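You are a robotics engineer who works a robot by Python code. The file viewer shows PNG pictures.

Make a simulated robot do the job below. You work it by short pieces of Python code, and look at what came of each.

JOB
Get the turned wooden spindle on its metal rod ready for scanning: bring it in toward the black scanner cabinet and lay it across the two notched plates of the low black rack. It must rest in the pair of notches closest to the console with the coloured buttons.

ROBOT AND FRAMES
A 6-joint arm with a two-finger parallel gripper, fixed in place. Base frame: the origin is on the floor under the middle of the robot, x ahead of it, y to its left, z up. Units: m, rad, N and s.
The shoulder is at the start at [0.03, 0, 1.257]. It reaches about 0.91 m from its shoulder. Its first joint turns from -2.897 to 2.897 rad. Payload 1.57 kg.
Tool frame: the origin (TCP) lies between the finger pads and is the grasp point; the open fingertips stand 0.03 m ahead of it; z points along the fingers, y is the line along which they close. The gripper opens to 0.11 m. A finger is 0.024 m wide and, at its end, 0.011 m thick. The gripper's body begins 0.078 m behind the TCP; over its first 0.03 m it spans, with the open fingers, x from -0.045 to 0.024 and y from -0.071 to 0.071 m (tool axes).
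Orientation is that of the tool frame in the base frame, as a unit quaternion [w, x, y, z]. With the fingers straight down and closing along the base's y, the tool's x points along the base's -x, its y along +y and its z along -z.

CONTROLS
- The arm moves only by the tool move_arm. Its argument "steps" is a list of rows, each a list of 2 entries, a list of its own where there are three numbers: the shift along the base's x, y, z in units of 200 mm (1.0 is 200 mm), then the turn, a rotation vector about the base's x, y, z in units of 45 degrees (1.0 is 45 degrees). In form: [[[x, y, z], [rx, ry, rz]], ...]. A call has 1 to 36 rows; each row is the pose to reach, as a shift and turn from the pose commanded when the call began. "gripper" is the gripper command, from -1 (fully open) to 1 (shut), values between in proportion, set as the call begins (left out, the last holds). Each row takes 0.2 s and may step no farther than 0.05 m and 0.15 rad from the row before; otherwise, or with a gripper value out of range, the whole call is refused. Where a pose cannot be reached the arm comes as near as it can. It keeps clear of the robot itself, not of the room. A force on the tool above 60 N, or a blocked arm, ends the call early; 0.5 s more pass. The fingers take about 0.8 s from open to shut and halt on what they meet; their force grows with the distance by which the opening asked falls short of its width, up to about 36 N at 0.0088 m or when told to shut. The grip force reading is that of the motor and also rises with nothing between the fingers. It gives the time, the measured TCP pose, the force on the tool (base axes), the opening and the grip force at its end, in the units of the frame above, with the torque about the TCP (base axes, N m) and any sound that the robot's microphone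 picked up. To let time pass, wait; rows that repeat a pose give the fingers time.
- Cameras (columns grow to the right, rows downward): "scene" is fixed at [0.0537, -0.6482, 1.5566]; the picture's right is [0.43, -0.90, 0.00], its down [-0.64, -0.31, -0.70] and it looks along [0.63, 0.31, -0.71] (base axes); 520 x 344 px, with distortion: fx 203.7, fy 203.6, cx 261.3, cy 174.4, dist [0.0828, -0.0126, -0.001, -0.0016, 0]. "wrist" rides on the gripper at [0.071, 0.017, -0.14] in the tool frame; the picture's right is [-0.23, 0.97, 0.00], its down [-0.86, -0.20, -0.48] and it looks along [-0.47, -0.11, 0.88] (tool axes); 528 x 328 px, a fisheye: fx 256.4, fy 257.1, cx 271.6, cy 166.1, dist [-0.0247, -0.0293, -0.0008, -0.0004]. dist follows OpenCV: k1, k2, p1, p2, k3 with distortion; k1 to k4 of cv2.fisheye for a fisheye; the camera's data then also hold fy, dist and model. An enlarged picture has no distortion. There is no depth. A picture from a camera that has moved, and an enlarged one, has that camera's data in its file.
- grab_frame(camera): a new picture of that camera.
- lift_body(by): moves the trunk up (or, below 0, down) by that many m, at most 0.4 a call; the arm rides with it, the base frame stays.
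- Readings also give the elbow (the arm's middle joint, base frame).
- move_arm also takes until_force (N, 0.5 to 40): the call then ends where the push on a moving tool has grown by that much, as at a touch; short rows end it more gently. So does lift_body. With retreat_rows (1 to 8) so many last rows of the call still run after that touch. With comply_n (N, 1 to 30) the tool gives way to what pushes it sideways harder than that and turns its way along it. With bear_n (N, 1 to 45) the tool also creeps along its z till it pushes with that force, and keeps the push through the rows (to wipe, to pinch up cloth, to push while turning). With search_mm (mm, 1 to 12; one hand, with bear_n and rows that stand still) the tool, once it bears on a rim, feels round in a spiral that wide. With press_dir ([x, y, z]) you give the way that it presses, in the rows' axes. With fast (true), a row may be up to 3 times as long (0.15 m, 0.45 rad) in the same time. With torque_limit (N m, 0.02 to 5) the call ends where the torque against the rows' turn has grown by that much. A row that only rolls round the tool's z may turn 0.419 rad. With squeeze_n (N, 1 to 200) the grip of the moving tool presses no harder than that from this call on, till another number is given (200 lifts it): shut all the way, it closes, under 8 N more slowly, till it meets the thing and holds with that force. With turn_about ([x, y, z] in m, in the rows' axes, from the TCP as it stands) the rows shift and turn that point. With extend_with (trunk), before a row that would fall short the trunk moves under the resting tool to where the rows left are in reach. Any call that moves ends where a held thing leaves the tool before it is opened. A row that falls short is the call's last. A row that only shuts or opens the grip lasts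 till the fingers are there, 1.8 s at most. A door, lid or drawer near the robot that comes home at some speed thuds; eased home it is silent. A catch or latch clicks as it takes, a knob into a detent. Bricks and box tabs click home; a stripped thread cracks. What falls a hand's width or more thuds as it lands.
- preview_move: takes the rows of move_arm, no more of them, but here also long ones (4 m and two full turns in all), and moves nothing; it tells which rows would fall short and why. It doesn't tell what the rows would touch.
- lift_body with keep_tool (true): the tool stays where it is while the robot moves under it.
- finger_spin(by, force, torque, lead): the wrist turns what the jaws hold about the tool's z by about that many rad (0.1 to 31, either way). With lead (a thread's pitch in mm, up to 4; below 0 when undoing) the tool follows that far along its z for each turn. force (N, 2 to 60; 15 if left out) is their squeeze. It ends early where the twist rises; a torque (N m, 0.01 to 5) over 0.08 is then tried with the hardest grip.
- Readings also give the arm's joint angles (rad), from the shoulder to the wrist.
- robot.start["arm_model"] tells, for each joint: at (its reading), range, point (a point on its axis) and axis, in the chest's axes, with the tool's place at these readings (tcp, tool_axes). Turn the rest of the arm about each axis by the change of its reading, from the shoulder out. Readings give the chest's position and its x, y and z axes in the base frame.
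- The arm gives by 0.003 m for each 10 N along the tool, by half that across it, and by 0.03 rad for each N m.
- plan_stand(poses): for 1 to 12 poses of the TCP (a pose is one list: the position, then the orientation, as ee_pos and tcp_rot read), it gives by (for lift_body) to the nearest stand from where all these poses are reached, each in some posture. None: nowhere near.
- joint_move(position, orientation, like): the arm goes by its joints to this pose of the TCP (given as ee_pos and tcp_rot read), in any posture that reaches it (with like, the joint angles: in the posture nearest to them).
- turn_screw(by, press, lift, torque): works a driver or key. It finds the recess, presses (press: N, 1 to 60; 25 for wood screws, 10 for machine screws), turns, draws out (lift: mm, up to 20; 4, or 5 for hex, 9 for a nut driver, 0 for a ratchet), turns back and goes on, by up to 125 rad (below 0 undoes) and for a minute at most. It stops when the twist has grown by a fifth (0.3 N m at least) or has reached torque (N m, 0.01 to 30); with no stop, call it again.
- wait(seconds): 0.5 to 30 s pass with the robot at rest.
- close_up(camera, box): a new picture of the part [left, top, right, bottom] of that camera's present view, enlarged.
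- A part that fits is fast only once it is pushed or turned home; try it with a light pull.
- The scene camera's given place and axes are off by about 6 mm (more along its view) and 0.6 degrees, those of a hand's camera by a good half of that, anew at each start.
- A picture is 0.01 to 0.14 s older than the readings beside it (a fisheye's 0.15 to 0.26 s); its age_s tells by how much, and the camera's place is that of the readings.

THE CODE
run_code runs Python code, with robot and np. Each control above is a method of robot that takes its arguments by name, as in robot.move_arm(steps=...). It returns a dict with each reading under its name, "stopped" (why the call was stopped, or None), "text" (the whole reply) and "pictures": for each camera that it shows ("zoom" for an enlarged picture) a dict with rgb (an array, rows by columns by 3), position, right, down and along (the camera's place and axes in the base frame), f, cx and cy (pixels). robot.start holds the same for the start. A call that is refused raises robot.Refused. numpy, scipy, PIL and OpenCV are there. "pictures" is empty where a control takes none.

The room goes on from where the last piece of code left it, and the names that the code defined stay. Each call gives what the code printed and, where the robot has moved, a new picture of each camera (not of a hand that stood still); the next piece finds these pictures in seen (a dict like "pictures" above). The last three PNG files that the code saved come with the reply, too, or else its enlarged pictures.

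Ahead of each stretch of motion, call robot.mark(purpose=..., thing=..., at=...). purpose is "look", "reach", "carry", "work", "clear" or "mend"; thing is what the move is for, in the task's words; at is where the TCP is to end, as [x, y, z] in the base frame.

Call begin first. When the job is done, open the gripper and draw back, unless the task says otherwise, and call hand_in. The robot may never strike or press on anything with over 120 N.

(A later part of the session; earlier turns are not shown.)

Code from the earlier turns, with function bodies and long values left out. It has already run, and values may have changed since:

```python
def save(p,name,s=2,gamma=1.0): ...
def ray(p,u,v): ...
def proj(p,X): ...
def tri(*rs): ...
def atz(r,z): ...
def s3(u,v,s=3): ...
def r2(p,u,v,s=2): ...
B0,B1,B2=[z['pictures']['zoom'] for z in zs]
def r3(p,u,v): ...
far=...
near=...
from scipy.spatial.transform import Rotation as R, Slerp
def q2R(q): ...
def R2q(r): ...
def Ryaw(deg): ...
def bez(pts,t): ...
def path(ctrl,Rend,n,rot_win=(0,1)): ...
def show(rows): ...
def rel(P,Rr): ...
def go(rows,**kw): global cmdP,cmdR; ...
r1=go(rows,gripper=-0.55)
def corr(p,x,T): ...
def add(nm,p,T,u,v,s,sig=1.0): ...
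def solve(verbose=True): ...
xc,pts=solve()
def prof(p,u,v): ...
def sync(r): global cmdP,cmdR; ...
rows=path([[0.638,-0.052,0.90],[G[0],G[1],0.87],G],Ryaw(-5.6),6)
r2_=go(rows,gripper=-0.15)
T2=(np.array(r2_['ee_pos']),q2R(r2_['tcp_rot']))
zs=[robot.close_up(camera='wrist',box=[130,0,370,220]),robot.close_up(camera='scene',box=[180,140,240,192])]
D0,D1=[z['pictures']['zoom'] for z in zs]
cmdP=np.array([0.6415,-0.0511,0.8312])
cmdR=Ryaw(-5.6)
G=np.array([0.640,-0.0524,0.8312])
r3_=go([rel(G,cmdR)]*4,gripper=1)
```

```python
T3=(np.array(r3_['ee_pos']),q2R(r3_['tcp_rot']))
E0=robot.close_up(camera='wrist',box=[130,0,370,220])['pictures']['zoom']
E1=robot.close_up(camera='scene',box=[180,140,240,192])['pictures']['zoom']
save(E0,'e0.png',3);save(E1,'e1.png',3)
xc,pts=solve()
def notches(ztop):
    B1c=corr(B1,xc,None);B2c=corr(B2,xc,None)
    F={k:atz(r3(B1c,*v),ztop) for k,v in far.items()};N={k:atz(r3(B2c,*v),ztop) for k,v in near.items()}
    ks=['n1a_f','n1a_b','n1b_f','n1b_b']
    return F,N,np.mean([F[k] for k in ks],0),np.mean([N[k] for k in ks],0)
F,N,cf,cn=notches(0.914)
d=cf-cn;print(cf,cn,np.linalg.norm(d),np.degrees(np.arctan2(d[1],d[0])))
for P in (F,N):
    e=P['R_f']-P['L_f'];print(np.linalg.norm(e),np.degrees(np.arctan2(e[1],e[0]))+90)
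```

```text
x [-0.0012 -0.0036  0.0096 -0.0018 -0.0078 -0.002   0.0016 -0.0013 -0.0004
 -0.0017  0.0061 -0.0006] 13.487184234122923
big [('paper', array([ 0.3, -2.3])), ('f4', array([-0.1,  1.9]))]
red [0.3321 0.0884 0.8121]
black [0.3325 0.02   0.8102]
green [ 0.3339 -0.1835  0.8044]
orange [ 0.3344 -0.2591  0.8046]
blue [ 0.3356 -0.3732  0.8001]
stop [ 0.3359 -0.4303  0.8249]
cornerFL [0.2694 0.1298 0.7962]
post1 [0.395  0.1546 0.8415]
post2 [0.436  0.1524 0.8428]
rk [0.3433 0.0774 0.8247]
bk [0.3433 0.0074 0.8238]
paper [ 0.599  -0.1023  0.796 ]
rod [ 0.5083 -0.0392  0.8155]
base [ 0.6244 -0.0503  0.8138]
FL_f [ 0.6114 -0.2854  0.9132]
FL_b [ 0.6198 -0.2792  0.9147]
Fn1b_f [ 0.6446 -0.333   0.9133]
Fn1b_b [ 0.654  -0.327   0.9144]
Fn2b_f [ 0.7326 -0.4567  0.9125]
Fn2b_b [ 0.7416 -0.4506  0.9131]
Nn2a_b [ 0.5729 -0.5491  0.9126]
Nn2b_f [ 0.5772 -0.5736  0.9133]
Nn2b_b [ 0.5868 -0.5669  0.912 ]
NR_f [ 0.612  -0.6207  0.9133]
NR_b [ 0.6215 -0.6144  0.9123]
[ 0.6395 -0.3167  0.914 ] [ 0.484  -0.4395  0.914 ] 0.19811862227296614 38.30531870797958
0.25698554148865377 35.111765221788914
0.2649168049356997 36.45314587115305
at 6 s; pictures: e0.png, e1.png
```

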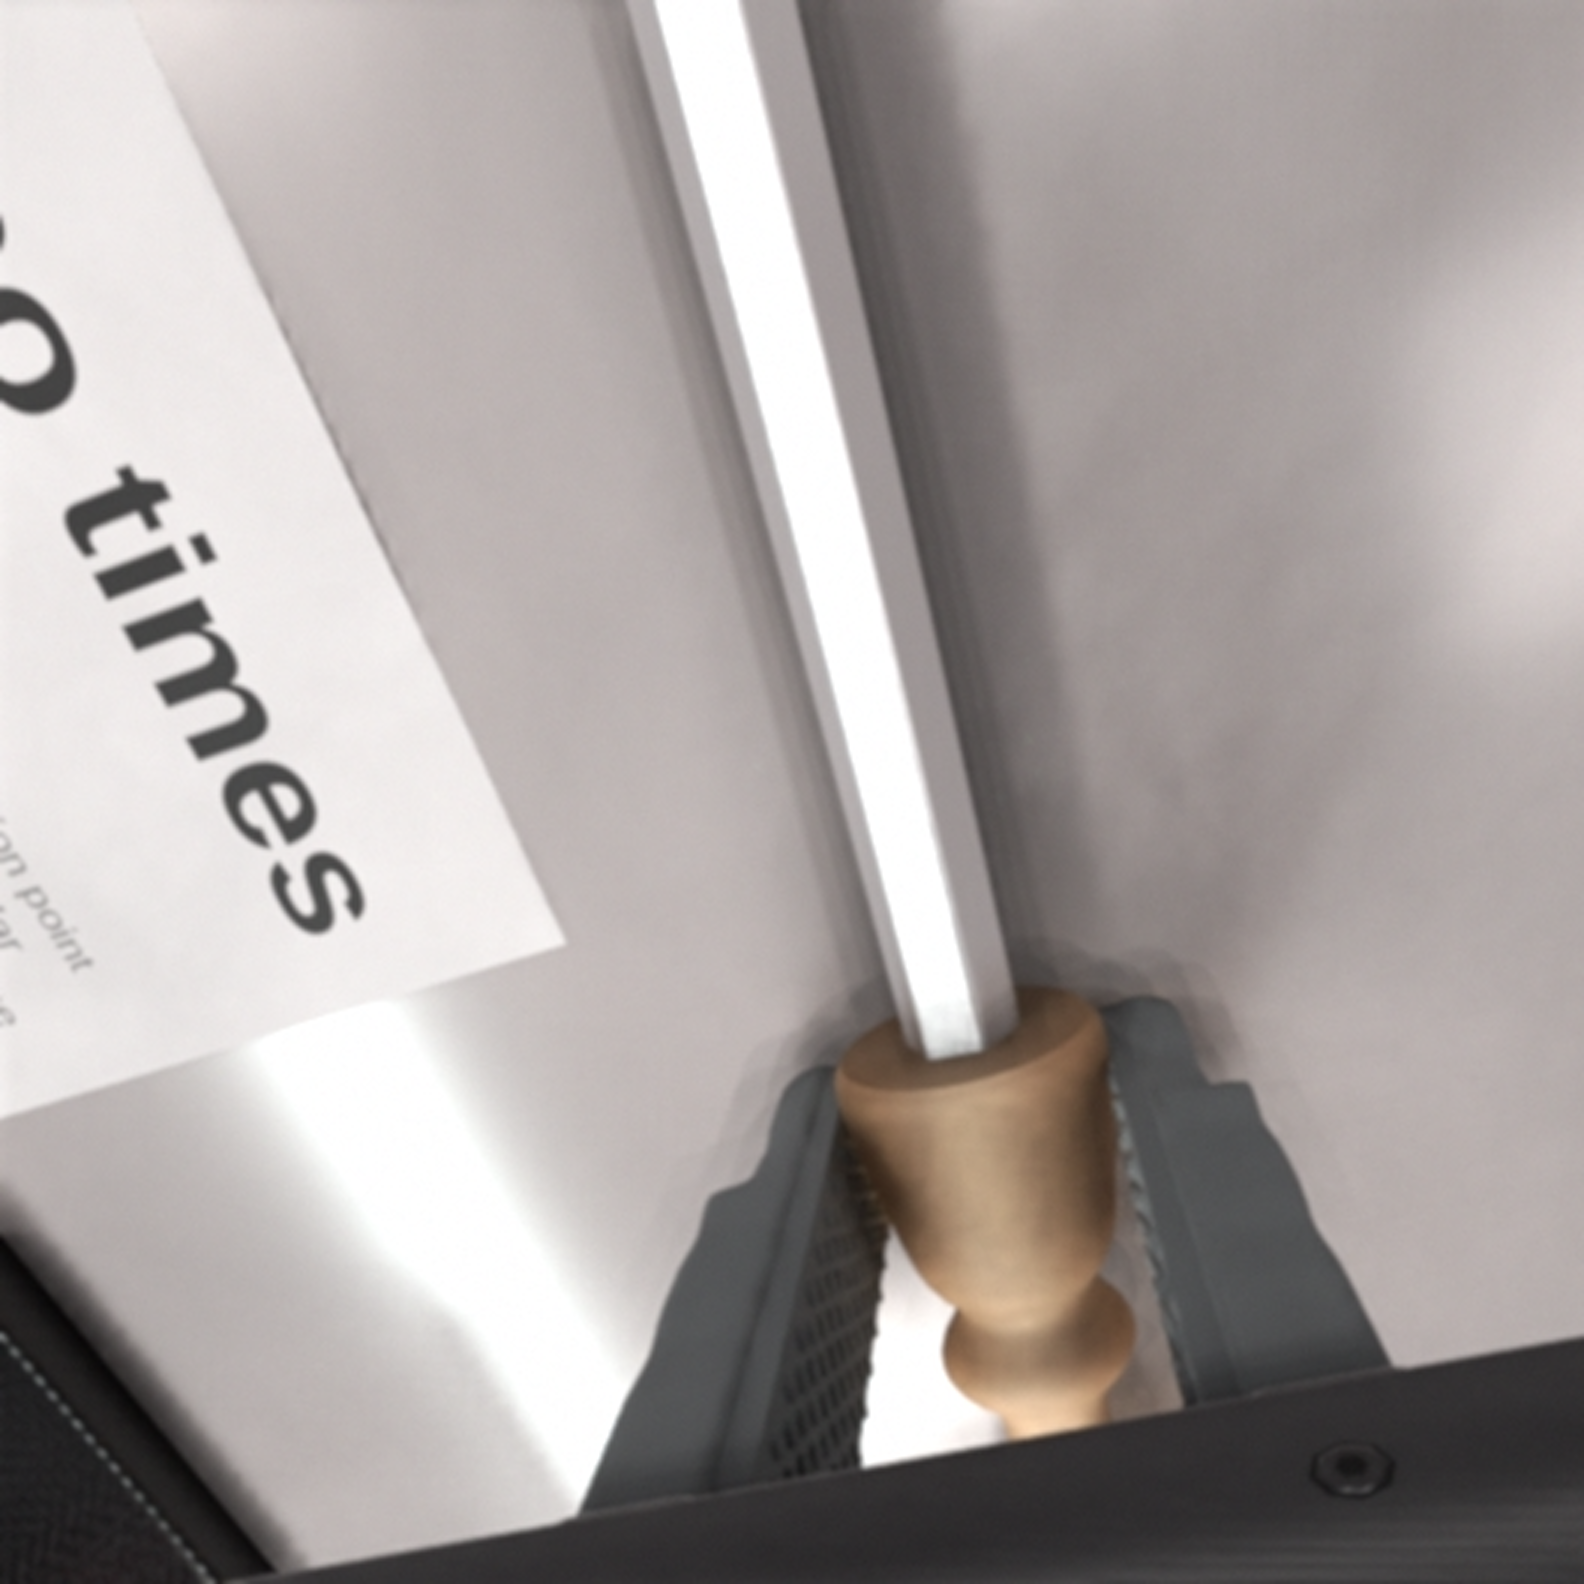

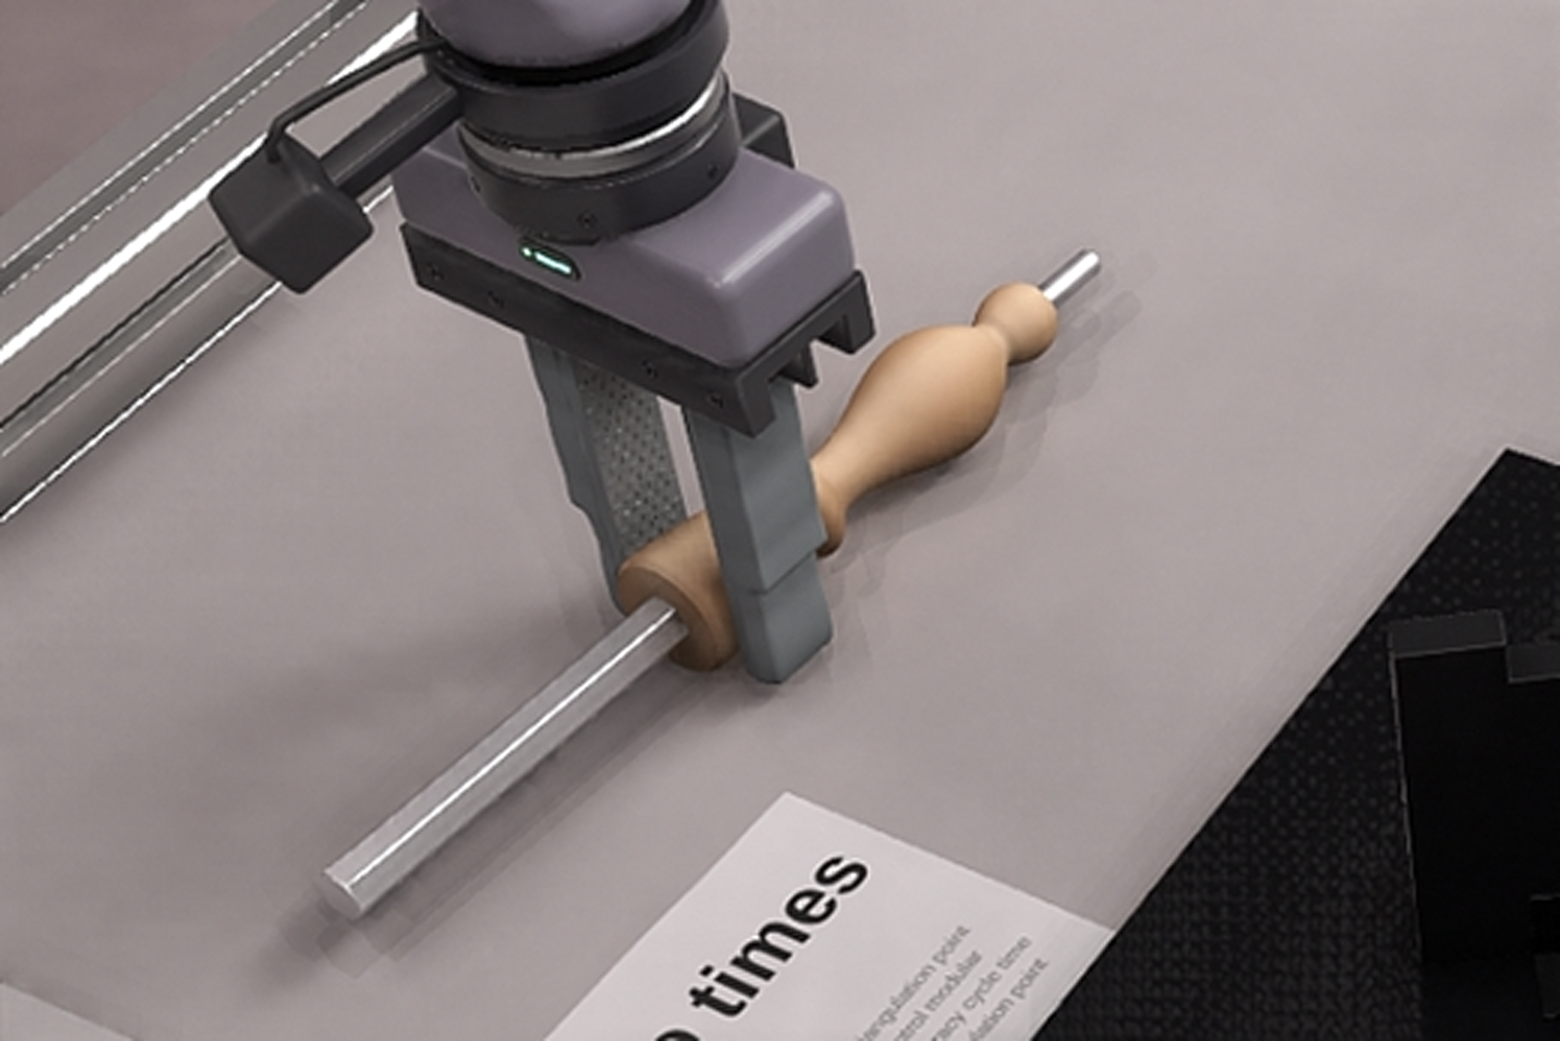

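```python
yaw=38.3;u=np.array([np.cos(np.radians(yaw)),np.sin(np.radians(yaw)),0]);lft=np.array([-u[1],u[0],0])
Rpl=R.from_rotvec(-np.radians(8)*u)*Ryaw(yaw)
axP=cf-0.118*u;axP[2]=0.910
Ppl=axP-Rpl.apply([0,0,0.017]);print(Ppl)
hov=Ppl+np.array([0,0,0.105])+0.012*lft+0.004*u
rows=path([[0.638,-0.053,1.0],[0.62,-0.08,1.05],[0.57,-0.28,1.06],hov],Rpl,15,rot_win=(0.12,1))
show(rows)
pv=robot.preview_move(steps=rows+[rel(Ppl,Rpl),rel(Ppl-[0,0,0.01]-0.008*lft,Rpl)])['text'];print(pv)
if 'every row' in pv:
    robot.mark(purpose='carry',thing='turned wooden spindle on its metal rod',at=list(map(float,hov)))
    r4=go(rows)
```

```text
[ 0.5454 -0.388   0.9268]
[ 0.6398 -0.0525  0.8464] [-0. -0.  0.]
[ 0.6392 -0.0532  0.8688] [-0. -0.  0.]
[ 0.6379 -0.0553  0.8972] [-0.2 -0.   0.9]
[ 0.6353 -0.0607  0.9302] [-0.8 -0.2  4.4]
[ 0.6304 -0.0728  0.9652] [-1.5 -0.4  8.2]
[ 0.6223 -0.0957  0.997 ] [-2.2 -0.7 12.4]
[ 0.6117 -0.1288  1.0201] [-3.  -0.9 16.7]
[ 0.6003 -0.1671  1.0342] [-3.8 -1.1 21.1]
[ 0.5889 -0.2066  1.0418] [-4.6 -1.3 25.5]
[ 0.5781 -0.2452  1.045 ] [-5.3 -1.6 29.6]
[ 0.568  -0.2813  1.0451] [-6.  -1.8 33.5]
[ 0.5591 -0.3135  1.043 ] [-6.6 -1.9 37. ]
[ 0.5514 -0.3408  1.0396] [-7.2 -2.1 39.9]
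[ 0.5453 -0.362   1.0355] [-7.6 -2.2 42.3]
[ 0.5411 -0.3761  1.0318] [-7.9 -2.3 43.8]
every row is in reach
t: 9.4
ee_pos: [0.5401, -0.3775, 1.0314]
tcp_rot: [0.024, -0.328, 0.942, -0.064]
force: [-0.6, -0.2, -1.3]
moment: [-0.05, 0.0, 0.03]
width: 0.0354
finger_force: 36.2
joint angles: [0.625, 1.023, 0.0, 1.084, -0.326, 1.054, -1.555]
elbow: [0.2828, -0.1815, 1.4045]
joints allow a turn about the tool's z of: [4.538, -1.396]
trunk travel left (down, up): [-0.25, 0.34]
chest position: [0.0001, 0.0001, 1.2572]
chest axes: [[1.0, 0.0, -0.0001], [0.0, 1.0, 0.0], [0.0001, 0.0, 1.0]]
at 9 s; pictures: scene, wrist
```

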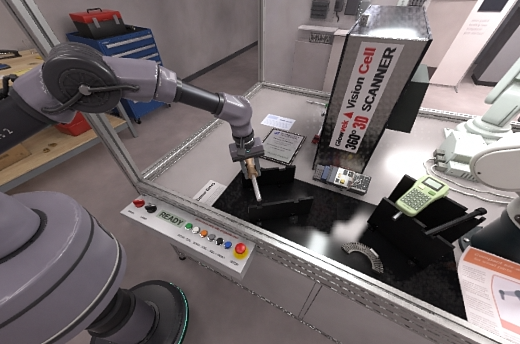

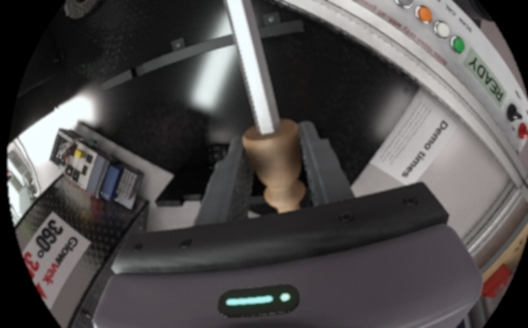

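```python
T4=(np.array(r4['ee_pos']),q2R(r4['tcp_rot']))
H0=robot.close_up(camera='wrist',box=[190,0,320,100])['pictures']['zoom']
H1=robot.close_up(camera='wrist',box=[150,110,330,250])['pictures']['zoom']
H2=robot.close_up(camera='scene',box=[222,140,300,222])['pictures']['zoom']
H3=robot.close_up(camera='wrist',box=[90,20,210,120])['pictures']['zoom']
save(H0,'h0.png',3,0.55);save(H1,'h1.png',3,0.5);save(H2,'h2.png',3,0.6)
for nm,p in (('H0',H0),('H1',H1),('H3',H3)):
    pc=corr(p,xc,T4)
    print(nm,{'N'+k:np.round(proj(pc,v)[0]*3+1) for k,v in N.items()} if nm!='H1' else {'F'+k:np.round(proj(pc,v)[0]*3+1) for k,v in F.items()})
```

```text
H0 {'NL_f': array([1328.,  507.]), 'NL_b': array([1342.,  653.]), 'Nn1a_f': array([959., 596.]), 'Nn1a_b': array([982., 734.]), 'Nn1b_f': array([722., 651.]), 'Nn1b_b': array([746., 792.]), 'Nn2a_f': array([-499.,  950.]), 'Nn2a_b': array([-452., 1062.]), 'Nn2b_f': array([-687.,  994.]), 'Nn2b_b': array([-633., 1107.]), 'NR_f': array([-1141.,  1104.]), 'NR_b': array([-1084.,  1207.])}
H1 {'FL_f': array([1560.,  862.]), 'FL_b': array([1565.,  926.]), 'Fn1a_f': array([1394.,  873.]), 'Fn1a_b': array([1399.,  933.]), 'Fn1b_f': array([1183.,  886.]), 'Fn1b_b': array([1191.,  949.]), 'Fn2a_f': array([496., 930.]), 'Fn2a_b': array([516., 983.]), 'Fn2b_f': array([320., 942.]), 'Fn2b_b': array([341., 994.]), 'FR_f': array([ 77., 957.]), 'FR_b': array([ 102., 1007.])}
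H3 {'NL_f': array([2284.,  571.]), 'NL_b': array([2295.,  679.]), 'Nn1a_f': array([2011.,  637.]), 'Nn1a_b': array([2028.,  739.]), 'Nn1b_f': array([1835.,  678.]), 'Nn1b_b': array([1853.,  782.]), 'Nn2a_f': array([930., 899.]), 'Nn2a_b': array([965., 982.]), 'Nn2b_f': array([791., 932.]), 'Nn2b_b': array([ 831., 1016.]), 'NR_f': array([ 454., 1014.]), 'NR_b': array([ 497., 1090.])}
at 9 s; pictures: h0.png, h1.png, h2.png
```

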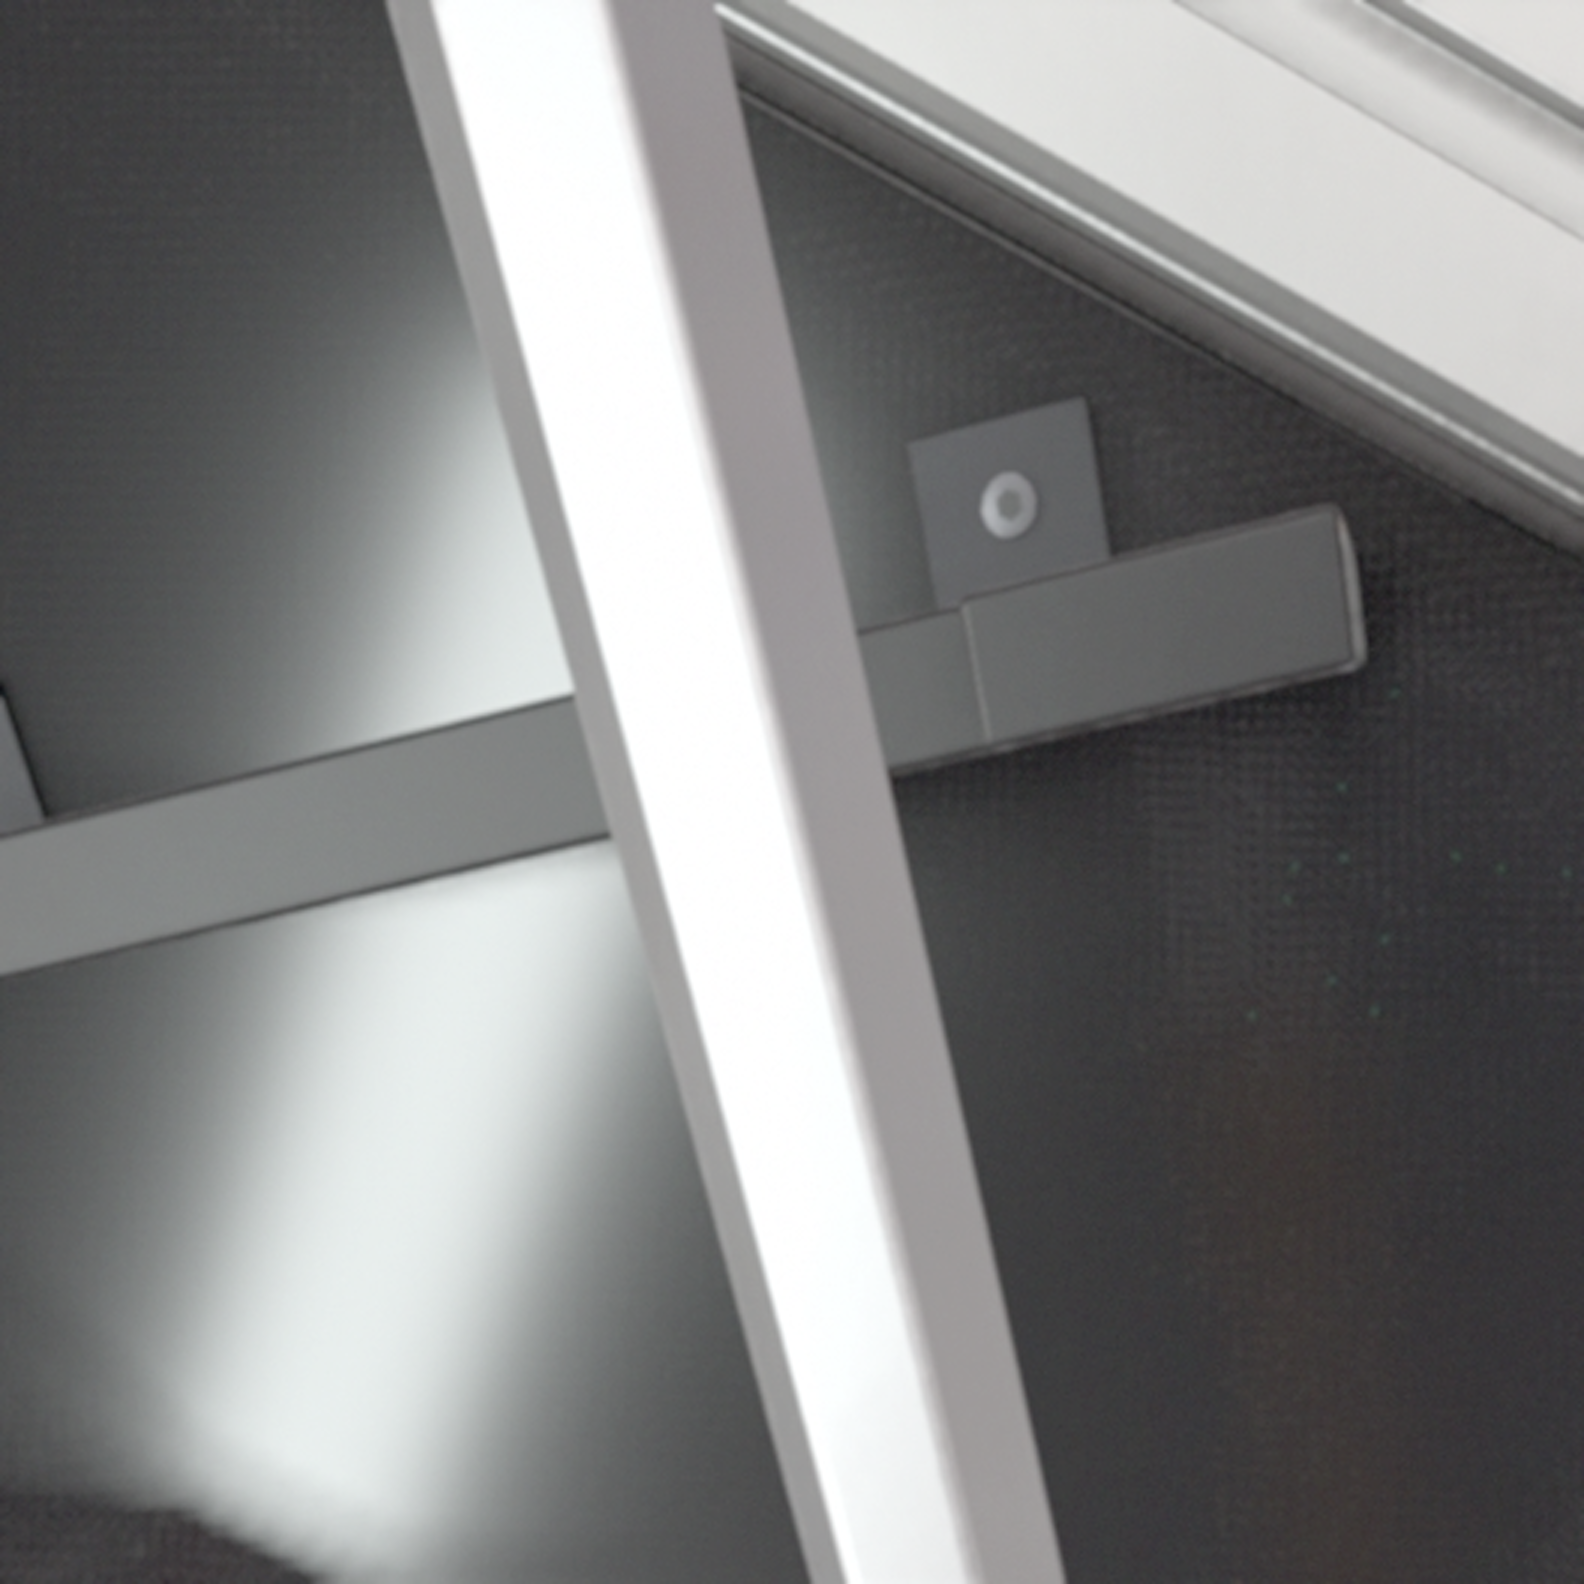

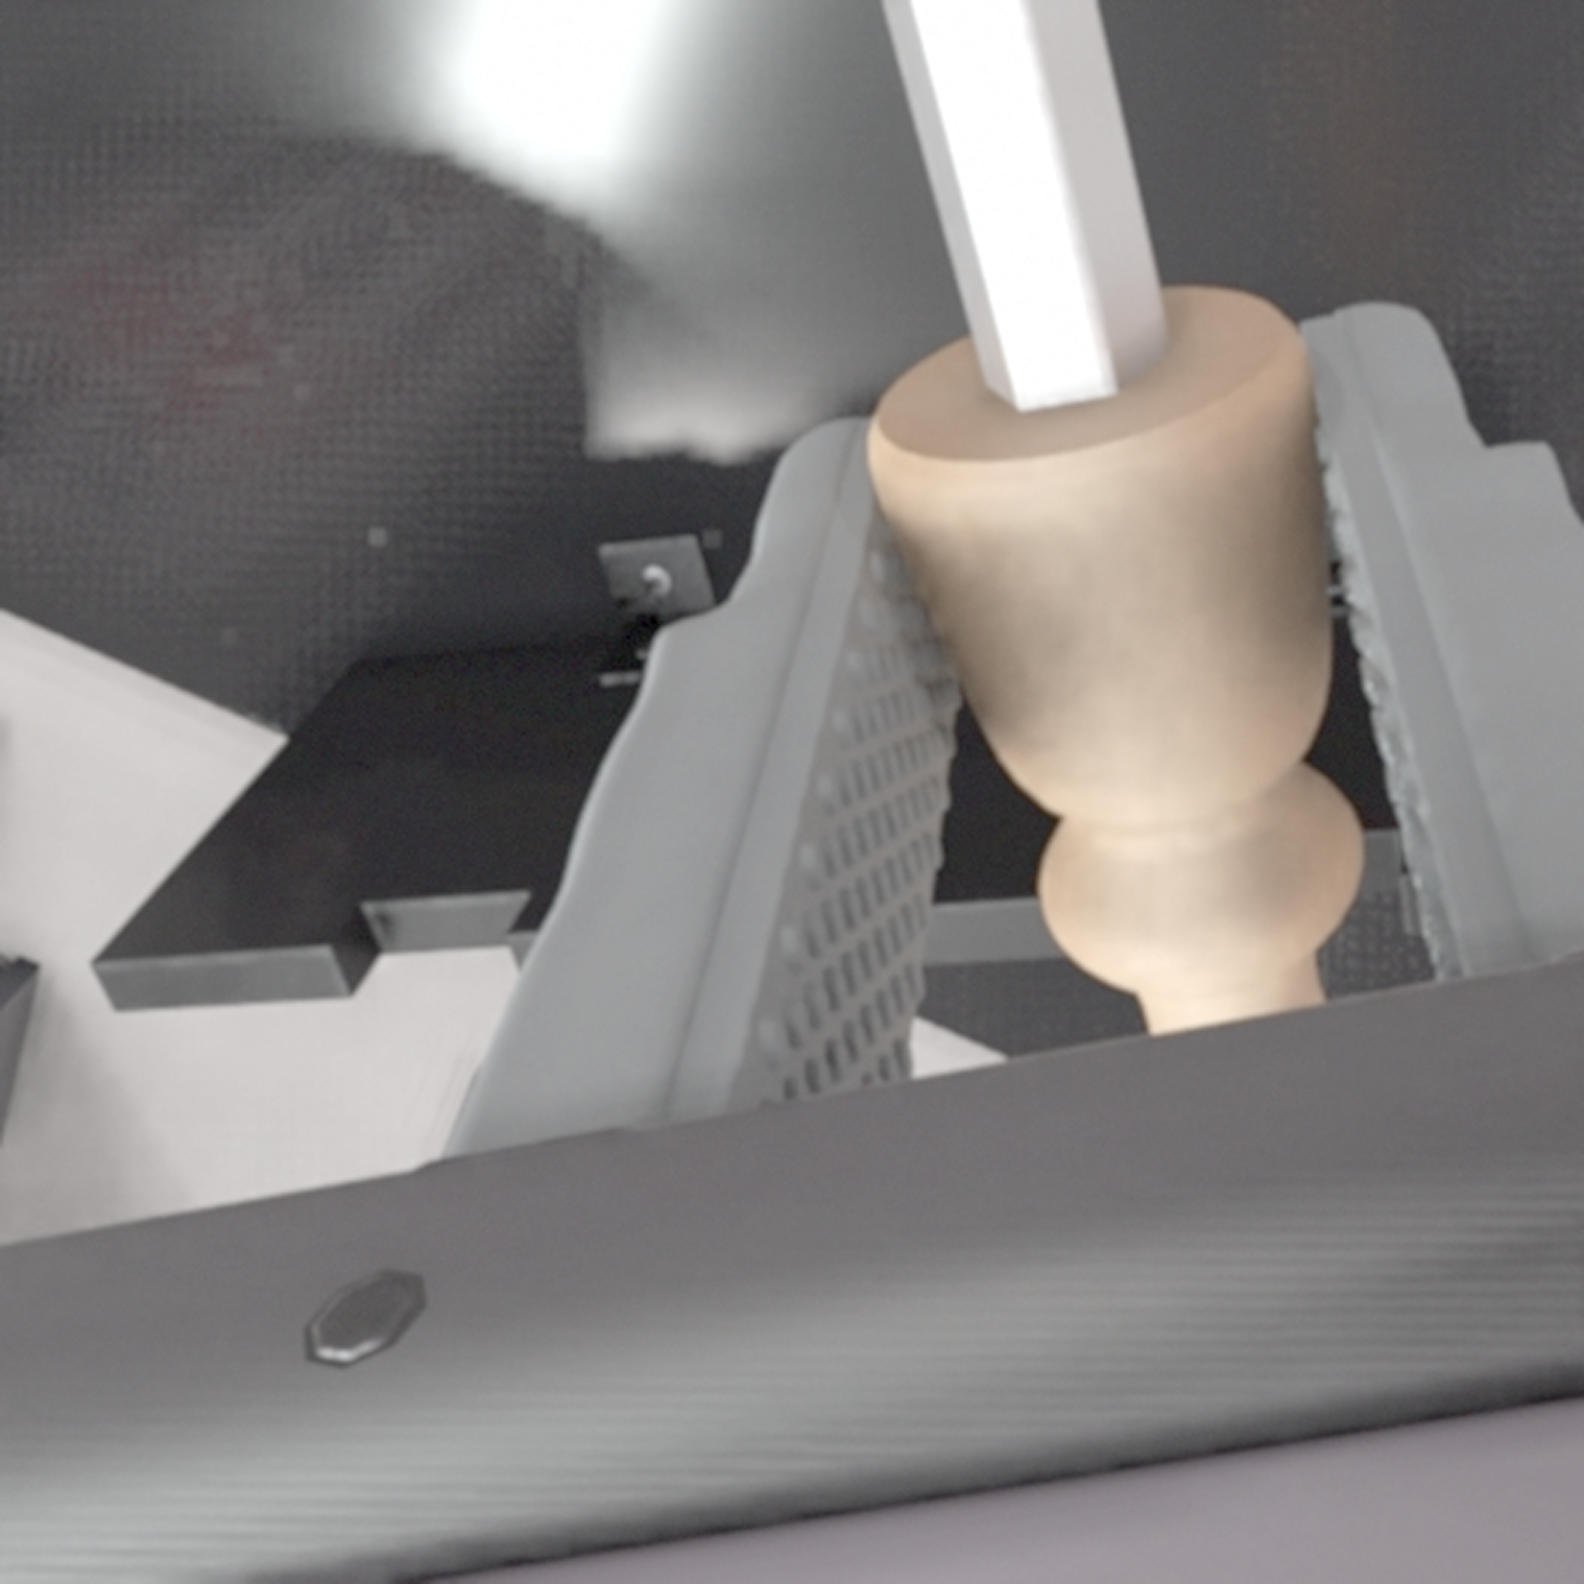

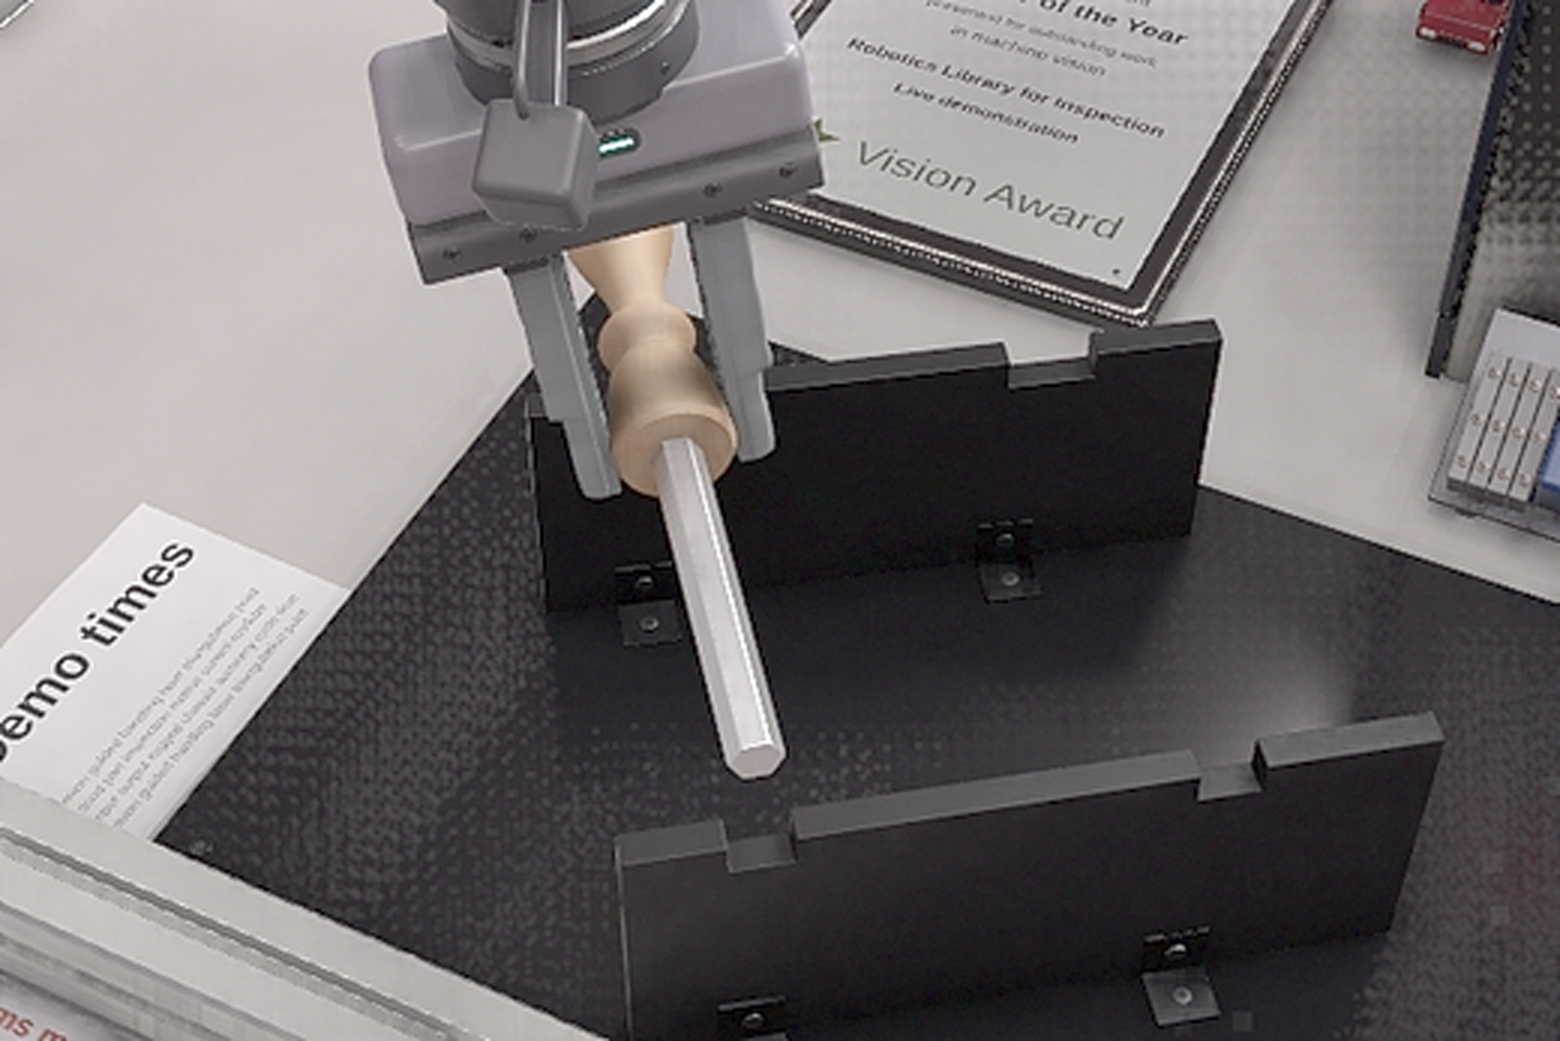

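```python
for k,v in {'NL_f':(1335,507),'NL_b':(1352,657),'Nn1a_f':(964,600),'Nn1a_b':(989,739),'Nscr1':(1009,505)}.items(): add(k,H0,T4,*v,3,1.5)
add('Nscr1',B2,None,341,831,3)
for k,v in {'FR_f':(94,964),'FR_b':(116,1010),'Fn2b_f':(331,946),'Fn2b_b':(352,995),'Fn2a_f':(510,933),'Fscr2':(655,580)}.items(): add(k,H1,T4,*v,3,1.5)
add('Fscr2',B1,None,990,692,3)
add('base4',H1,T4,1086,375,3,2);add('base4',H2,None,677,455,3,1.5)
add('bead4',H1,T4,1201,870,3,4);add('bead4',H2,None,647,339,3,2)
xc,pts=solve()
ztop=np.mean([v[2] for k,v in pts.items() if k[0] in 'FN' and 'scr' not in k]);print(ztop)
F,N,cf,cn=notches(ztop);d=cf-cn;print(cf,cn,np.linalg.norm(d),np.degrees(np.arctan2(d[1],d[0])))
def tool(X,T): return T[1].inv().apply(X-T[0])
print('base in tool',tool(pts['base4'],T4),'bead',tool(pts['bead4'],T4),'| at grasp',tool(pts['base'],T3),tool(pts['rod'],T3))
# rod end: on scene ray, 0.1166 from the base
o,dd=r3(corr(H2,xc,None),756,759);ts=np.linspace(.55,.8,2500);Xs=o+ts[:,None]*dd
er=np.abs(np.linalg.norm(Xs-pts['base4'],axis=1)-0.1166);i=np.argmin(er[:1400]);print('rod end',Xs[i],tool(Xs[i],T4),er[i])
H0c=corr(H0,xc,T4)
for a in [((388,0),(716,0)),((812,1583),(1065,1583))]:
    ds=[T4[1].inv().apply(r3(H0c,*q)[1]) for q in a];oo=tool(H0c['position'],T4);m=ds[0]+ds[1]
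    print('rod centre',oo+m*(0.017-oo[2])/m[2])
```

```text
x [-0.0002 -0.0026  0.0072 -0.0015 -0.0088 -0.0011  0.0019 -0.0013 -0.0002
 -0.0015  0.0048 -0.0001] 14.349143555398538
big [('paper', array([ 0.5, -2.7])), ('f4', array([0. , 1.9]))]
red [0.3325 0.0882 0.8118]
black [0.3329 0.0197 0.81  ]
green [ 0.3341 -0.1835  0.8047]
orange [ 0.3346 -0.259   0.805 ]
blue [ 0.3358 -0.3728  0.8008]
stop [ 0.336  -0.4297  0.8257]
cornerFL [0.2699 0.1296 0.7957]
post1 [0.3954 0.1544 0.8412]
post2 [0.4363 0.1522 0.8427]
rk [0.3437 0.0772 0.8244]
bk [0.3436 0.0072 0.8237]
paper [ 0.5988 -0.1022  0.7964]
rod [ 0.5084 -0.0393  0.8157]
base [ 0.6242 -0.0503  0.8143]
FL_f [ 0.611  -0.2849  0.9135]
FL_b [ 0.6194 -0.2788  0.915 ]
Fn1b_f [ 0.6441 -0.3324  0.9137]
Fn1b_b [ 0.6534 -0.3264  0.9148]
Fn2a_f [ 0.7138 -0.4281  0.9119]
Fn2b_f [ 0.7318 -0.4555  0.9132]
Fn2b_b [ 0.7407 -0.4494  0.9137]
FR_f [ 0.761  -0.4941  0.9117]
FR_b [ 0.7693 -0.4881  0.9125]
NL_f [ 0.4537 -0.4071  0.9147]
NL_b [ 0.4627 -0.4006  0.9143]
Nn1a_f [ 0.4732 -0.4331  0.9144]
Nn1a_b [ 0.4819 -0.4267  0.9142]
Nn2a_b [ 0.5726 -0.5479  0.9132]
Nn2b_f [ 0.5769 -0.5722  0.9138]
Nn2b_b [ 0.5864 -0.5656  0.9126]
NR_f [ 0.6116 -0.6192  0.9139]
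NR_b [ 0.621  -0.6129  0.9129]
Nscr1 [ 0.4664 -0.4469  0.811 ]
Fscr2 [ 0.7039 -0.4398  0.81  ]
base4 [ 0.5301 -0.3888  1.014 ]
bead4 [ 0.5695 -0.3581  1.0159]
0.913554822032366
[ 0.6397 -0.3157  0.9136] [ 0.4845 -0.4385  0.9136] 0.19787185090275905 38.347257343947746
base in tool [ 0.0149 -0.0002  0.0176] bead [-0.035  -0.0009  0.0159] | at grasp [0.0161 0.0007 0.0171] [0.1325 0.0006 0.0154]
rod end [ 0.434  -0.4625  1.0199] [0.136  0.0009 0.011 ] 0.004642986077601066
rod centre [0.1108 0.     0.017 ]
rod centre [ 0.0296 -0.0005  0.017 ]
at 9 s; pictures: none, as the robot has not moved
```

```python
yaw=38.35+0.3;u=np.array([np.cos(np.radians(yaw)),np.sin(np.radians(yaw)),0]);lft=np.array([-u[1],u[0],0])
Rpl=R.from_rotvec(-np.radians(0.6)*lft)*R.from_rotvec(-np.radians(8)*u)*Ryaw(yaw)
nt=np.array([0.080,-0.0002,0.0165]);ft=np.array([-0.118,-0.0014,0.0175])
Ppl=np.array([cn[0],cn[1],0.9087])-Rpl.apply(nt)
print(Ppl,Ppl+Rpl.apply(ft),cf)
low=Ppl+[0,0,0.018]
rows=path([low+[0,0,0.07],low+[0,0,0.04],low],Rpl,7)
show(rows)
robot.mark(purpose='carry',thing='turned wooden spindle on its metal rod',at=list(map(float,Ppl)))
r5=go(rows)
T5=(np.array(r5['ee_pos']),q2R(r5['tcp_rot']))
J0=robot.close_up(camera='wrist',box=[190,0,320,100])['pictures']['zoom']
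J1=robot.close_up(camera='scene',box=[228,156,292,216])['pictures']['zoom']
save(J0,'j0.png',2,0.55);save(J1,'j1.png',3,0.6)
print(T5[0]+T5[1].apply(nt),cn,T5[0]+T5[1].apply(ft),cf)
```

```text
[ 0.5453 -0.3867  0.9258] [ 0.64   -0.3159  0.91  ] [ 0.6397 -0.3157  0.9136]
[ 0.5424 -0.3794  1.025 ] [ 0. -0.  0.]
[ 0.5439 -0.383   1.0128] [ 0.1 -0.1  0.1]
[ 0.5448 -0.3853  0.9971] [ 0.2 -0.2  0.1]
[ 0.5452 -0.3863  0.9803] [ 0.2 -0.3  0.2]
[ 0.5453 -0.3866  0.9644] [ 0.3 -0.4  0.3]
[ 0.5453 -0.3867  0.9516] [ 0.3 -0.4  0.3]
[ 0.5453 -0.3867  0.9438] [ 0.4 -0.5  0.3]
t: 11.1
ee_pos: [0.5437, -0.3871, 0.9431]
tcp_rot: [0.027, -0.332, 0.941, -0.063]
force: [-0.3, 0.4, -1.2]
moment: [-0.02, 0.03, 0.02]
width: 0.0354
finger_force: 36.0
joint angles: [0.637, 1.216, 0.0, 0.986, -0.283, 0.939, -1.541]
elbow: [0.2964, -0.199, 1.3432]
joints allow a turn about the tool's z of: [4.538, -1.396]
trunk travel left (down, up): [-0.25, 0.34]
chest position: [0.0, -0.0, 1.2572]
chest axes: [[1.0, 0.0, -0.0001], [0.0, 1.0, 0.0001], [0.0001, -0.0001, 1.0]]
[ 0.4831 -0.4392  0.9261] [ 0.4845 -0.4385  0.9136] [ 0.638  -0.3158  0.927 ] [ 0.6397 -0.3157  0.9136]
at 11 s; pictures: scene, wrist, j0.png, j1.png
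```

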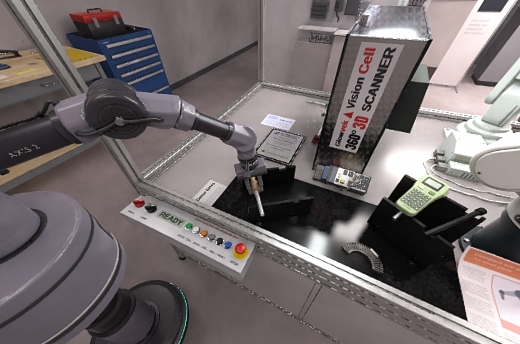

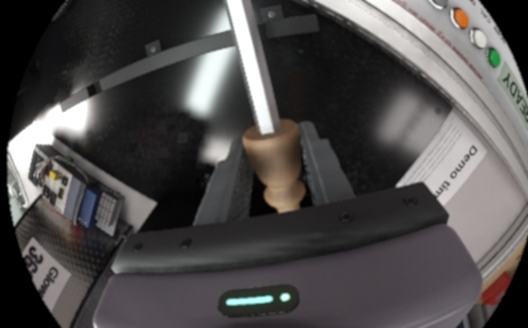

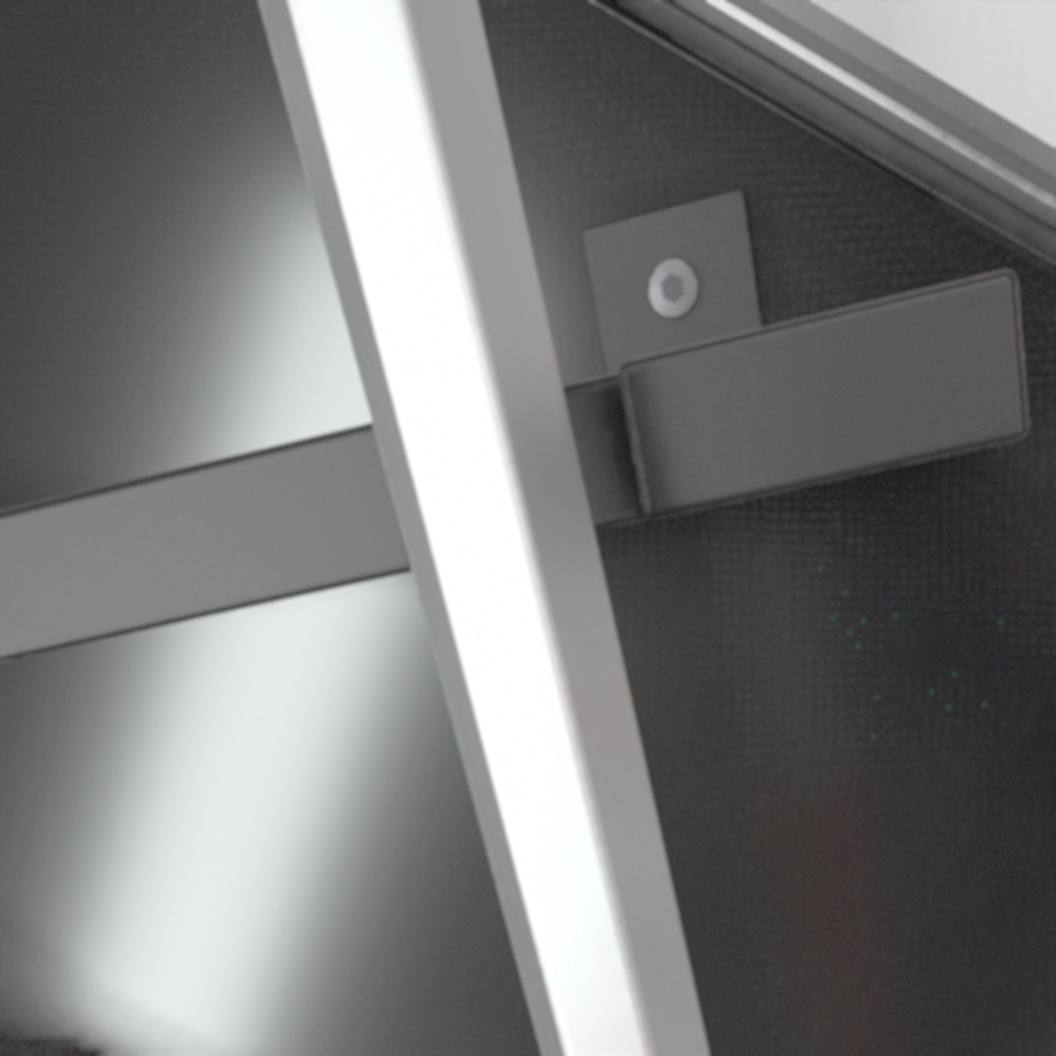

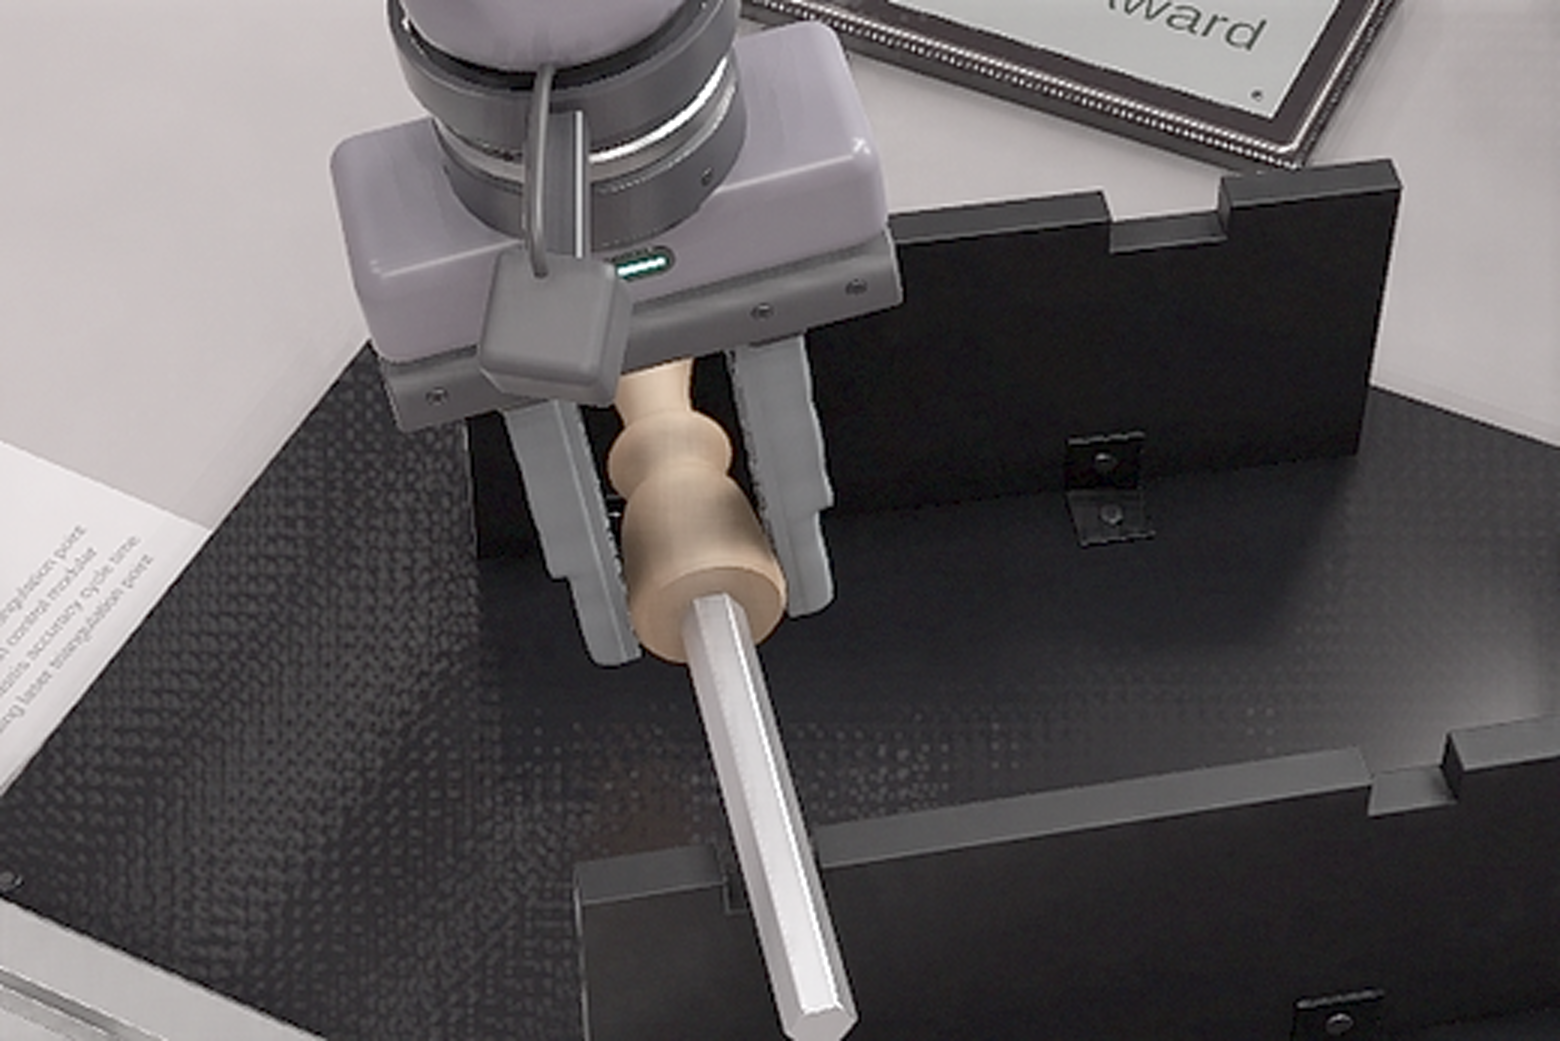

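```python
J0c=corr(J0,xc,T5)
print('wall offset',(atz(r2(J0c,635,440),ztop)-(T5[0]+T5[1].apply(nt)))@lft)
sh=-0.0005*lft+0.0008*u
rows=[rel(cmdP+sh+np.array([0,0,-dz]),cmdR) for dz in (0.004,0.008,0.012,0.015,0.018,0.020,0.022,0.024)]
robot.mark(purpose='carry',thing='turned wooden spindle on its metal rod',at=list(map(float,Ppl)))
r6=go(rows,until_force=3)
T6=(np.array(r6['ee_pos']),q2R(r6['tcp_rot']))
K0=robot.close_up(camera='wrist',box=[190,0,320,100])['pictures']['zoom']
K1=robot.close_up(camera='scene',box=[228,160,292,220])['pictures']['zoom']
save(K0,'k0.png',2,0.55);save(K1,'k1.png',3,0.6)
print(T6[0]+T6[1].apply(nt),cn,T6[0]+T6[1].apply(ft),cf)
```

```text
wall offset 0.010752902110766939
t: 12.9
ee_pos: [0.5474, -0.3876, 0.9267]
tcp_rot: [0.028, -0.332, 0.941, -0.063]
force: [-0.2, 0.1, 0.5]
moment: [0.03, -0.06, 0.0]
width: 0.0354
finger_force: 35.9
joint angles: [0.635, 1.257, 0.0, 0.955, -0.278, 0.929, -1.538]
elbow: [0.3016, -0.2026, 1.3275]
joints allow a turn about the tool's z of: [4.538, -1.396]
trunk travel left (down, up): [-0.25, 0.34]
chest position: [-0.0002, 0.0001, 1.2572]
chest axes: [[1.0, 0.0, 0.0], [0.0, 1.0, 0.0], [0.0, 0.0, 1.0]]
stopped in row 7: the force on the tool changed by as much as was asked; the commanded pose now lies on the row's line, as far along as the tool got
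[ 0.4868 -0.4396  0.9095] [ 0.4845 -0.4385  0.9136] [ 0.6417 -0.3163  0.9108] [ 0.6397 -0.3157  0.9136]
at 13 s; pictures: scene, wrist, k0.png, k1.png
```

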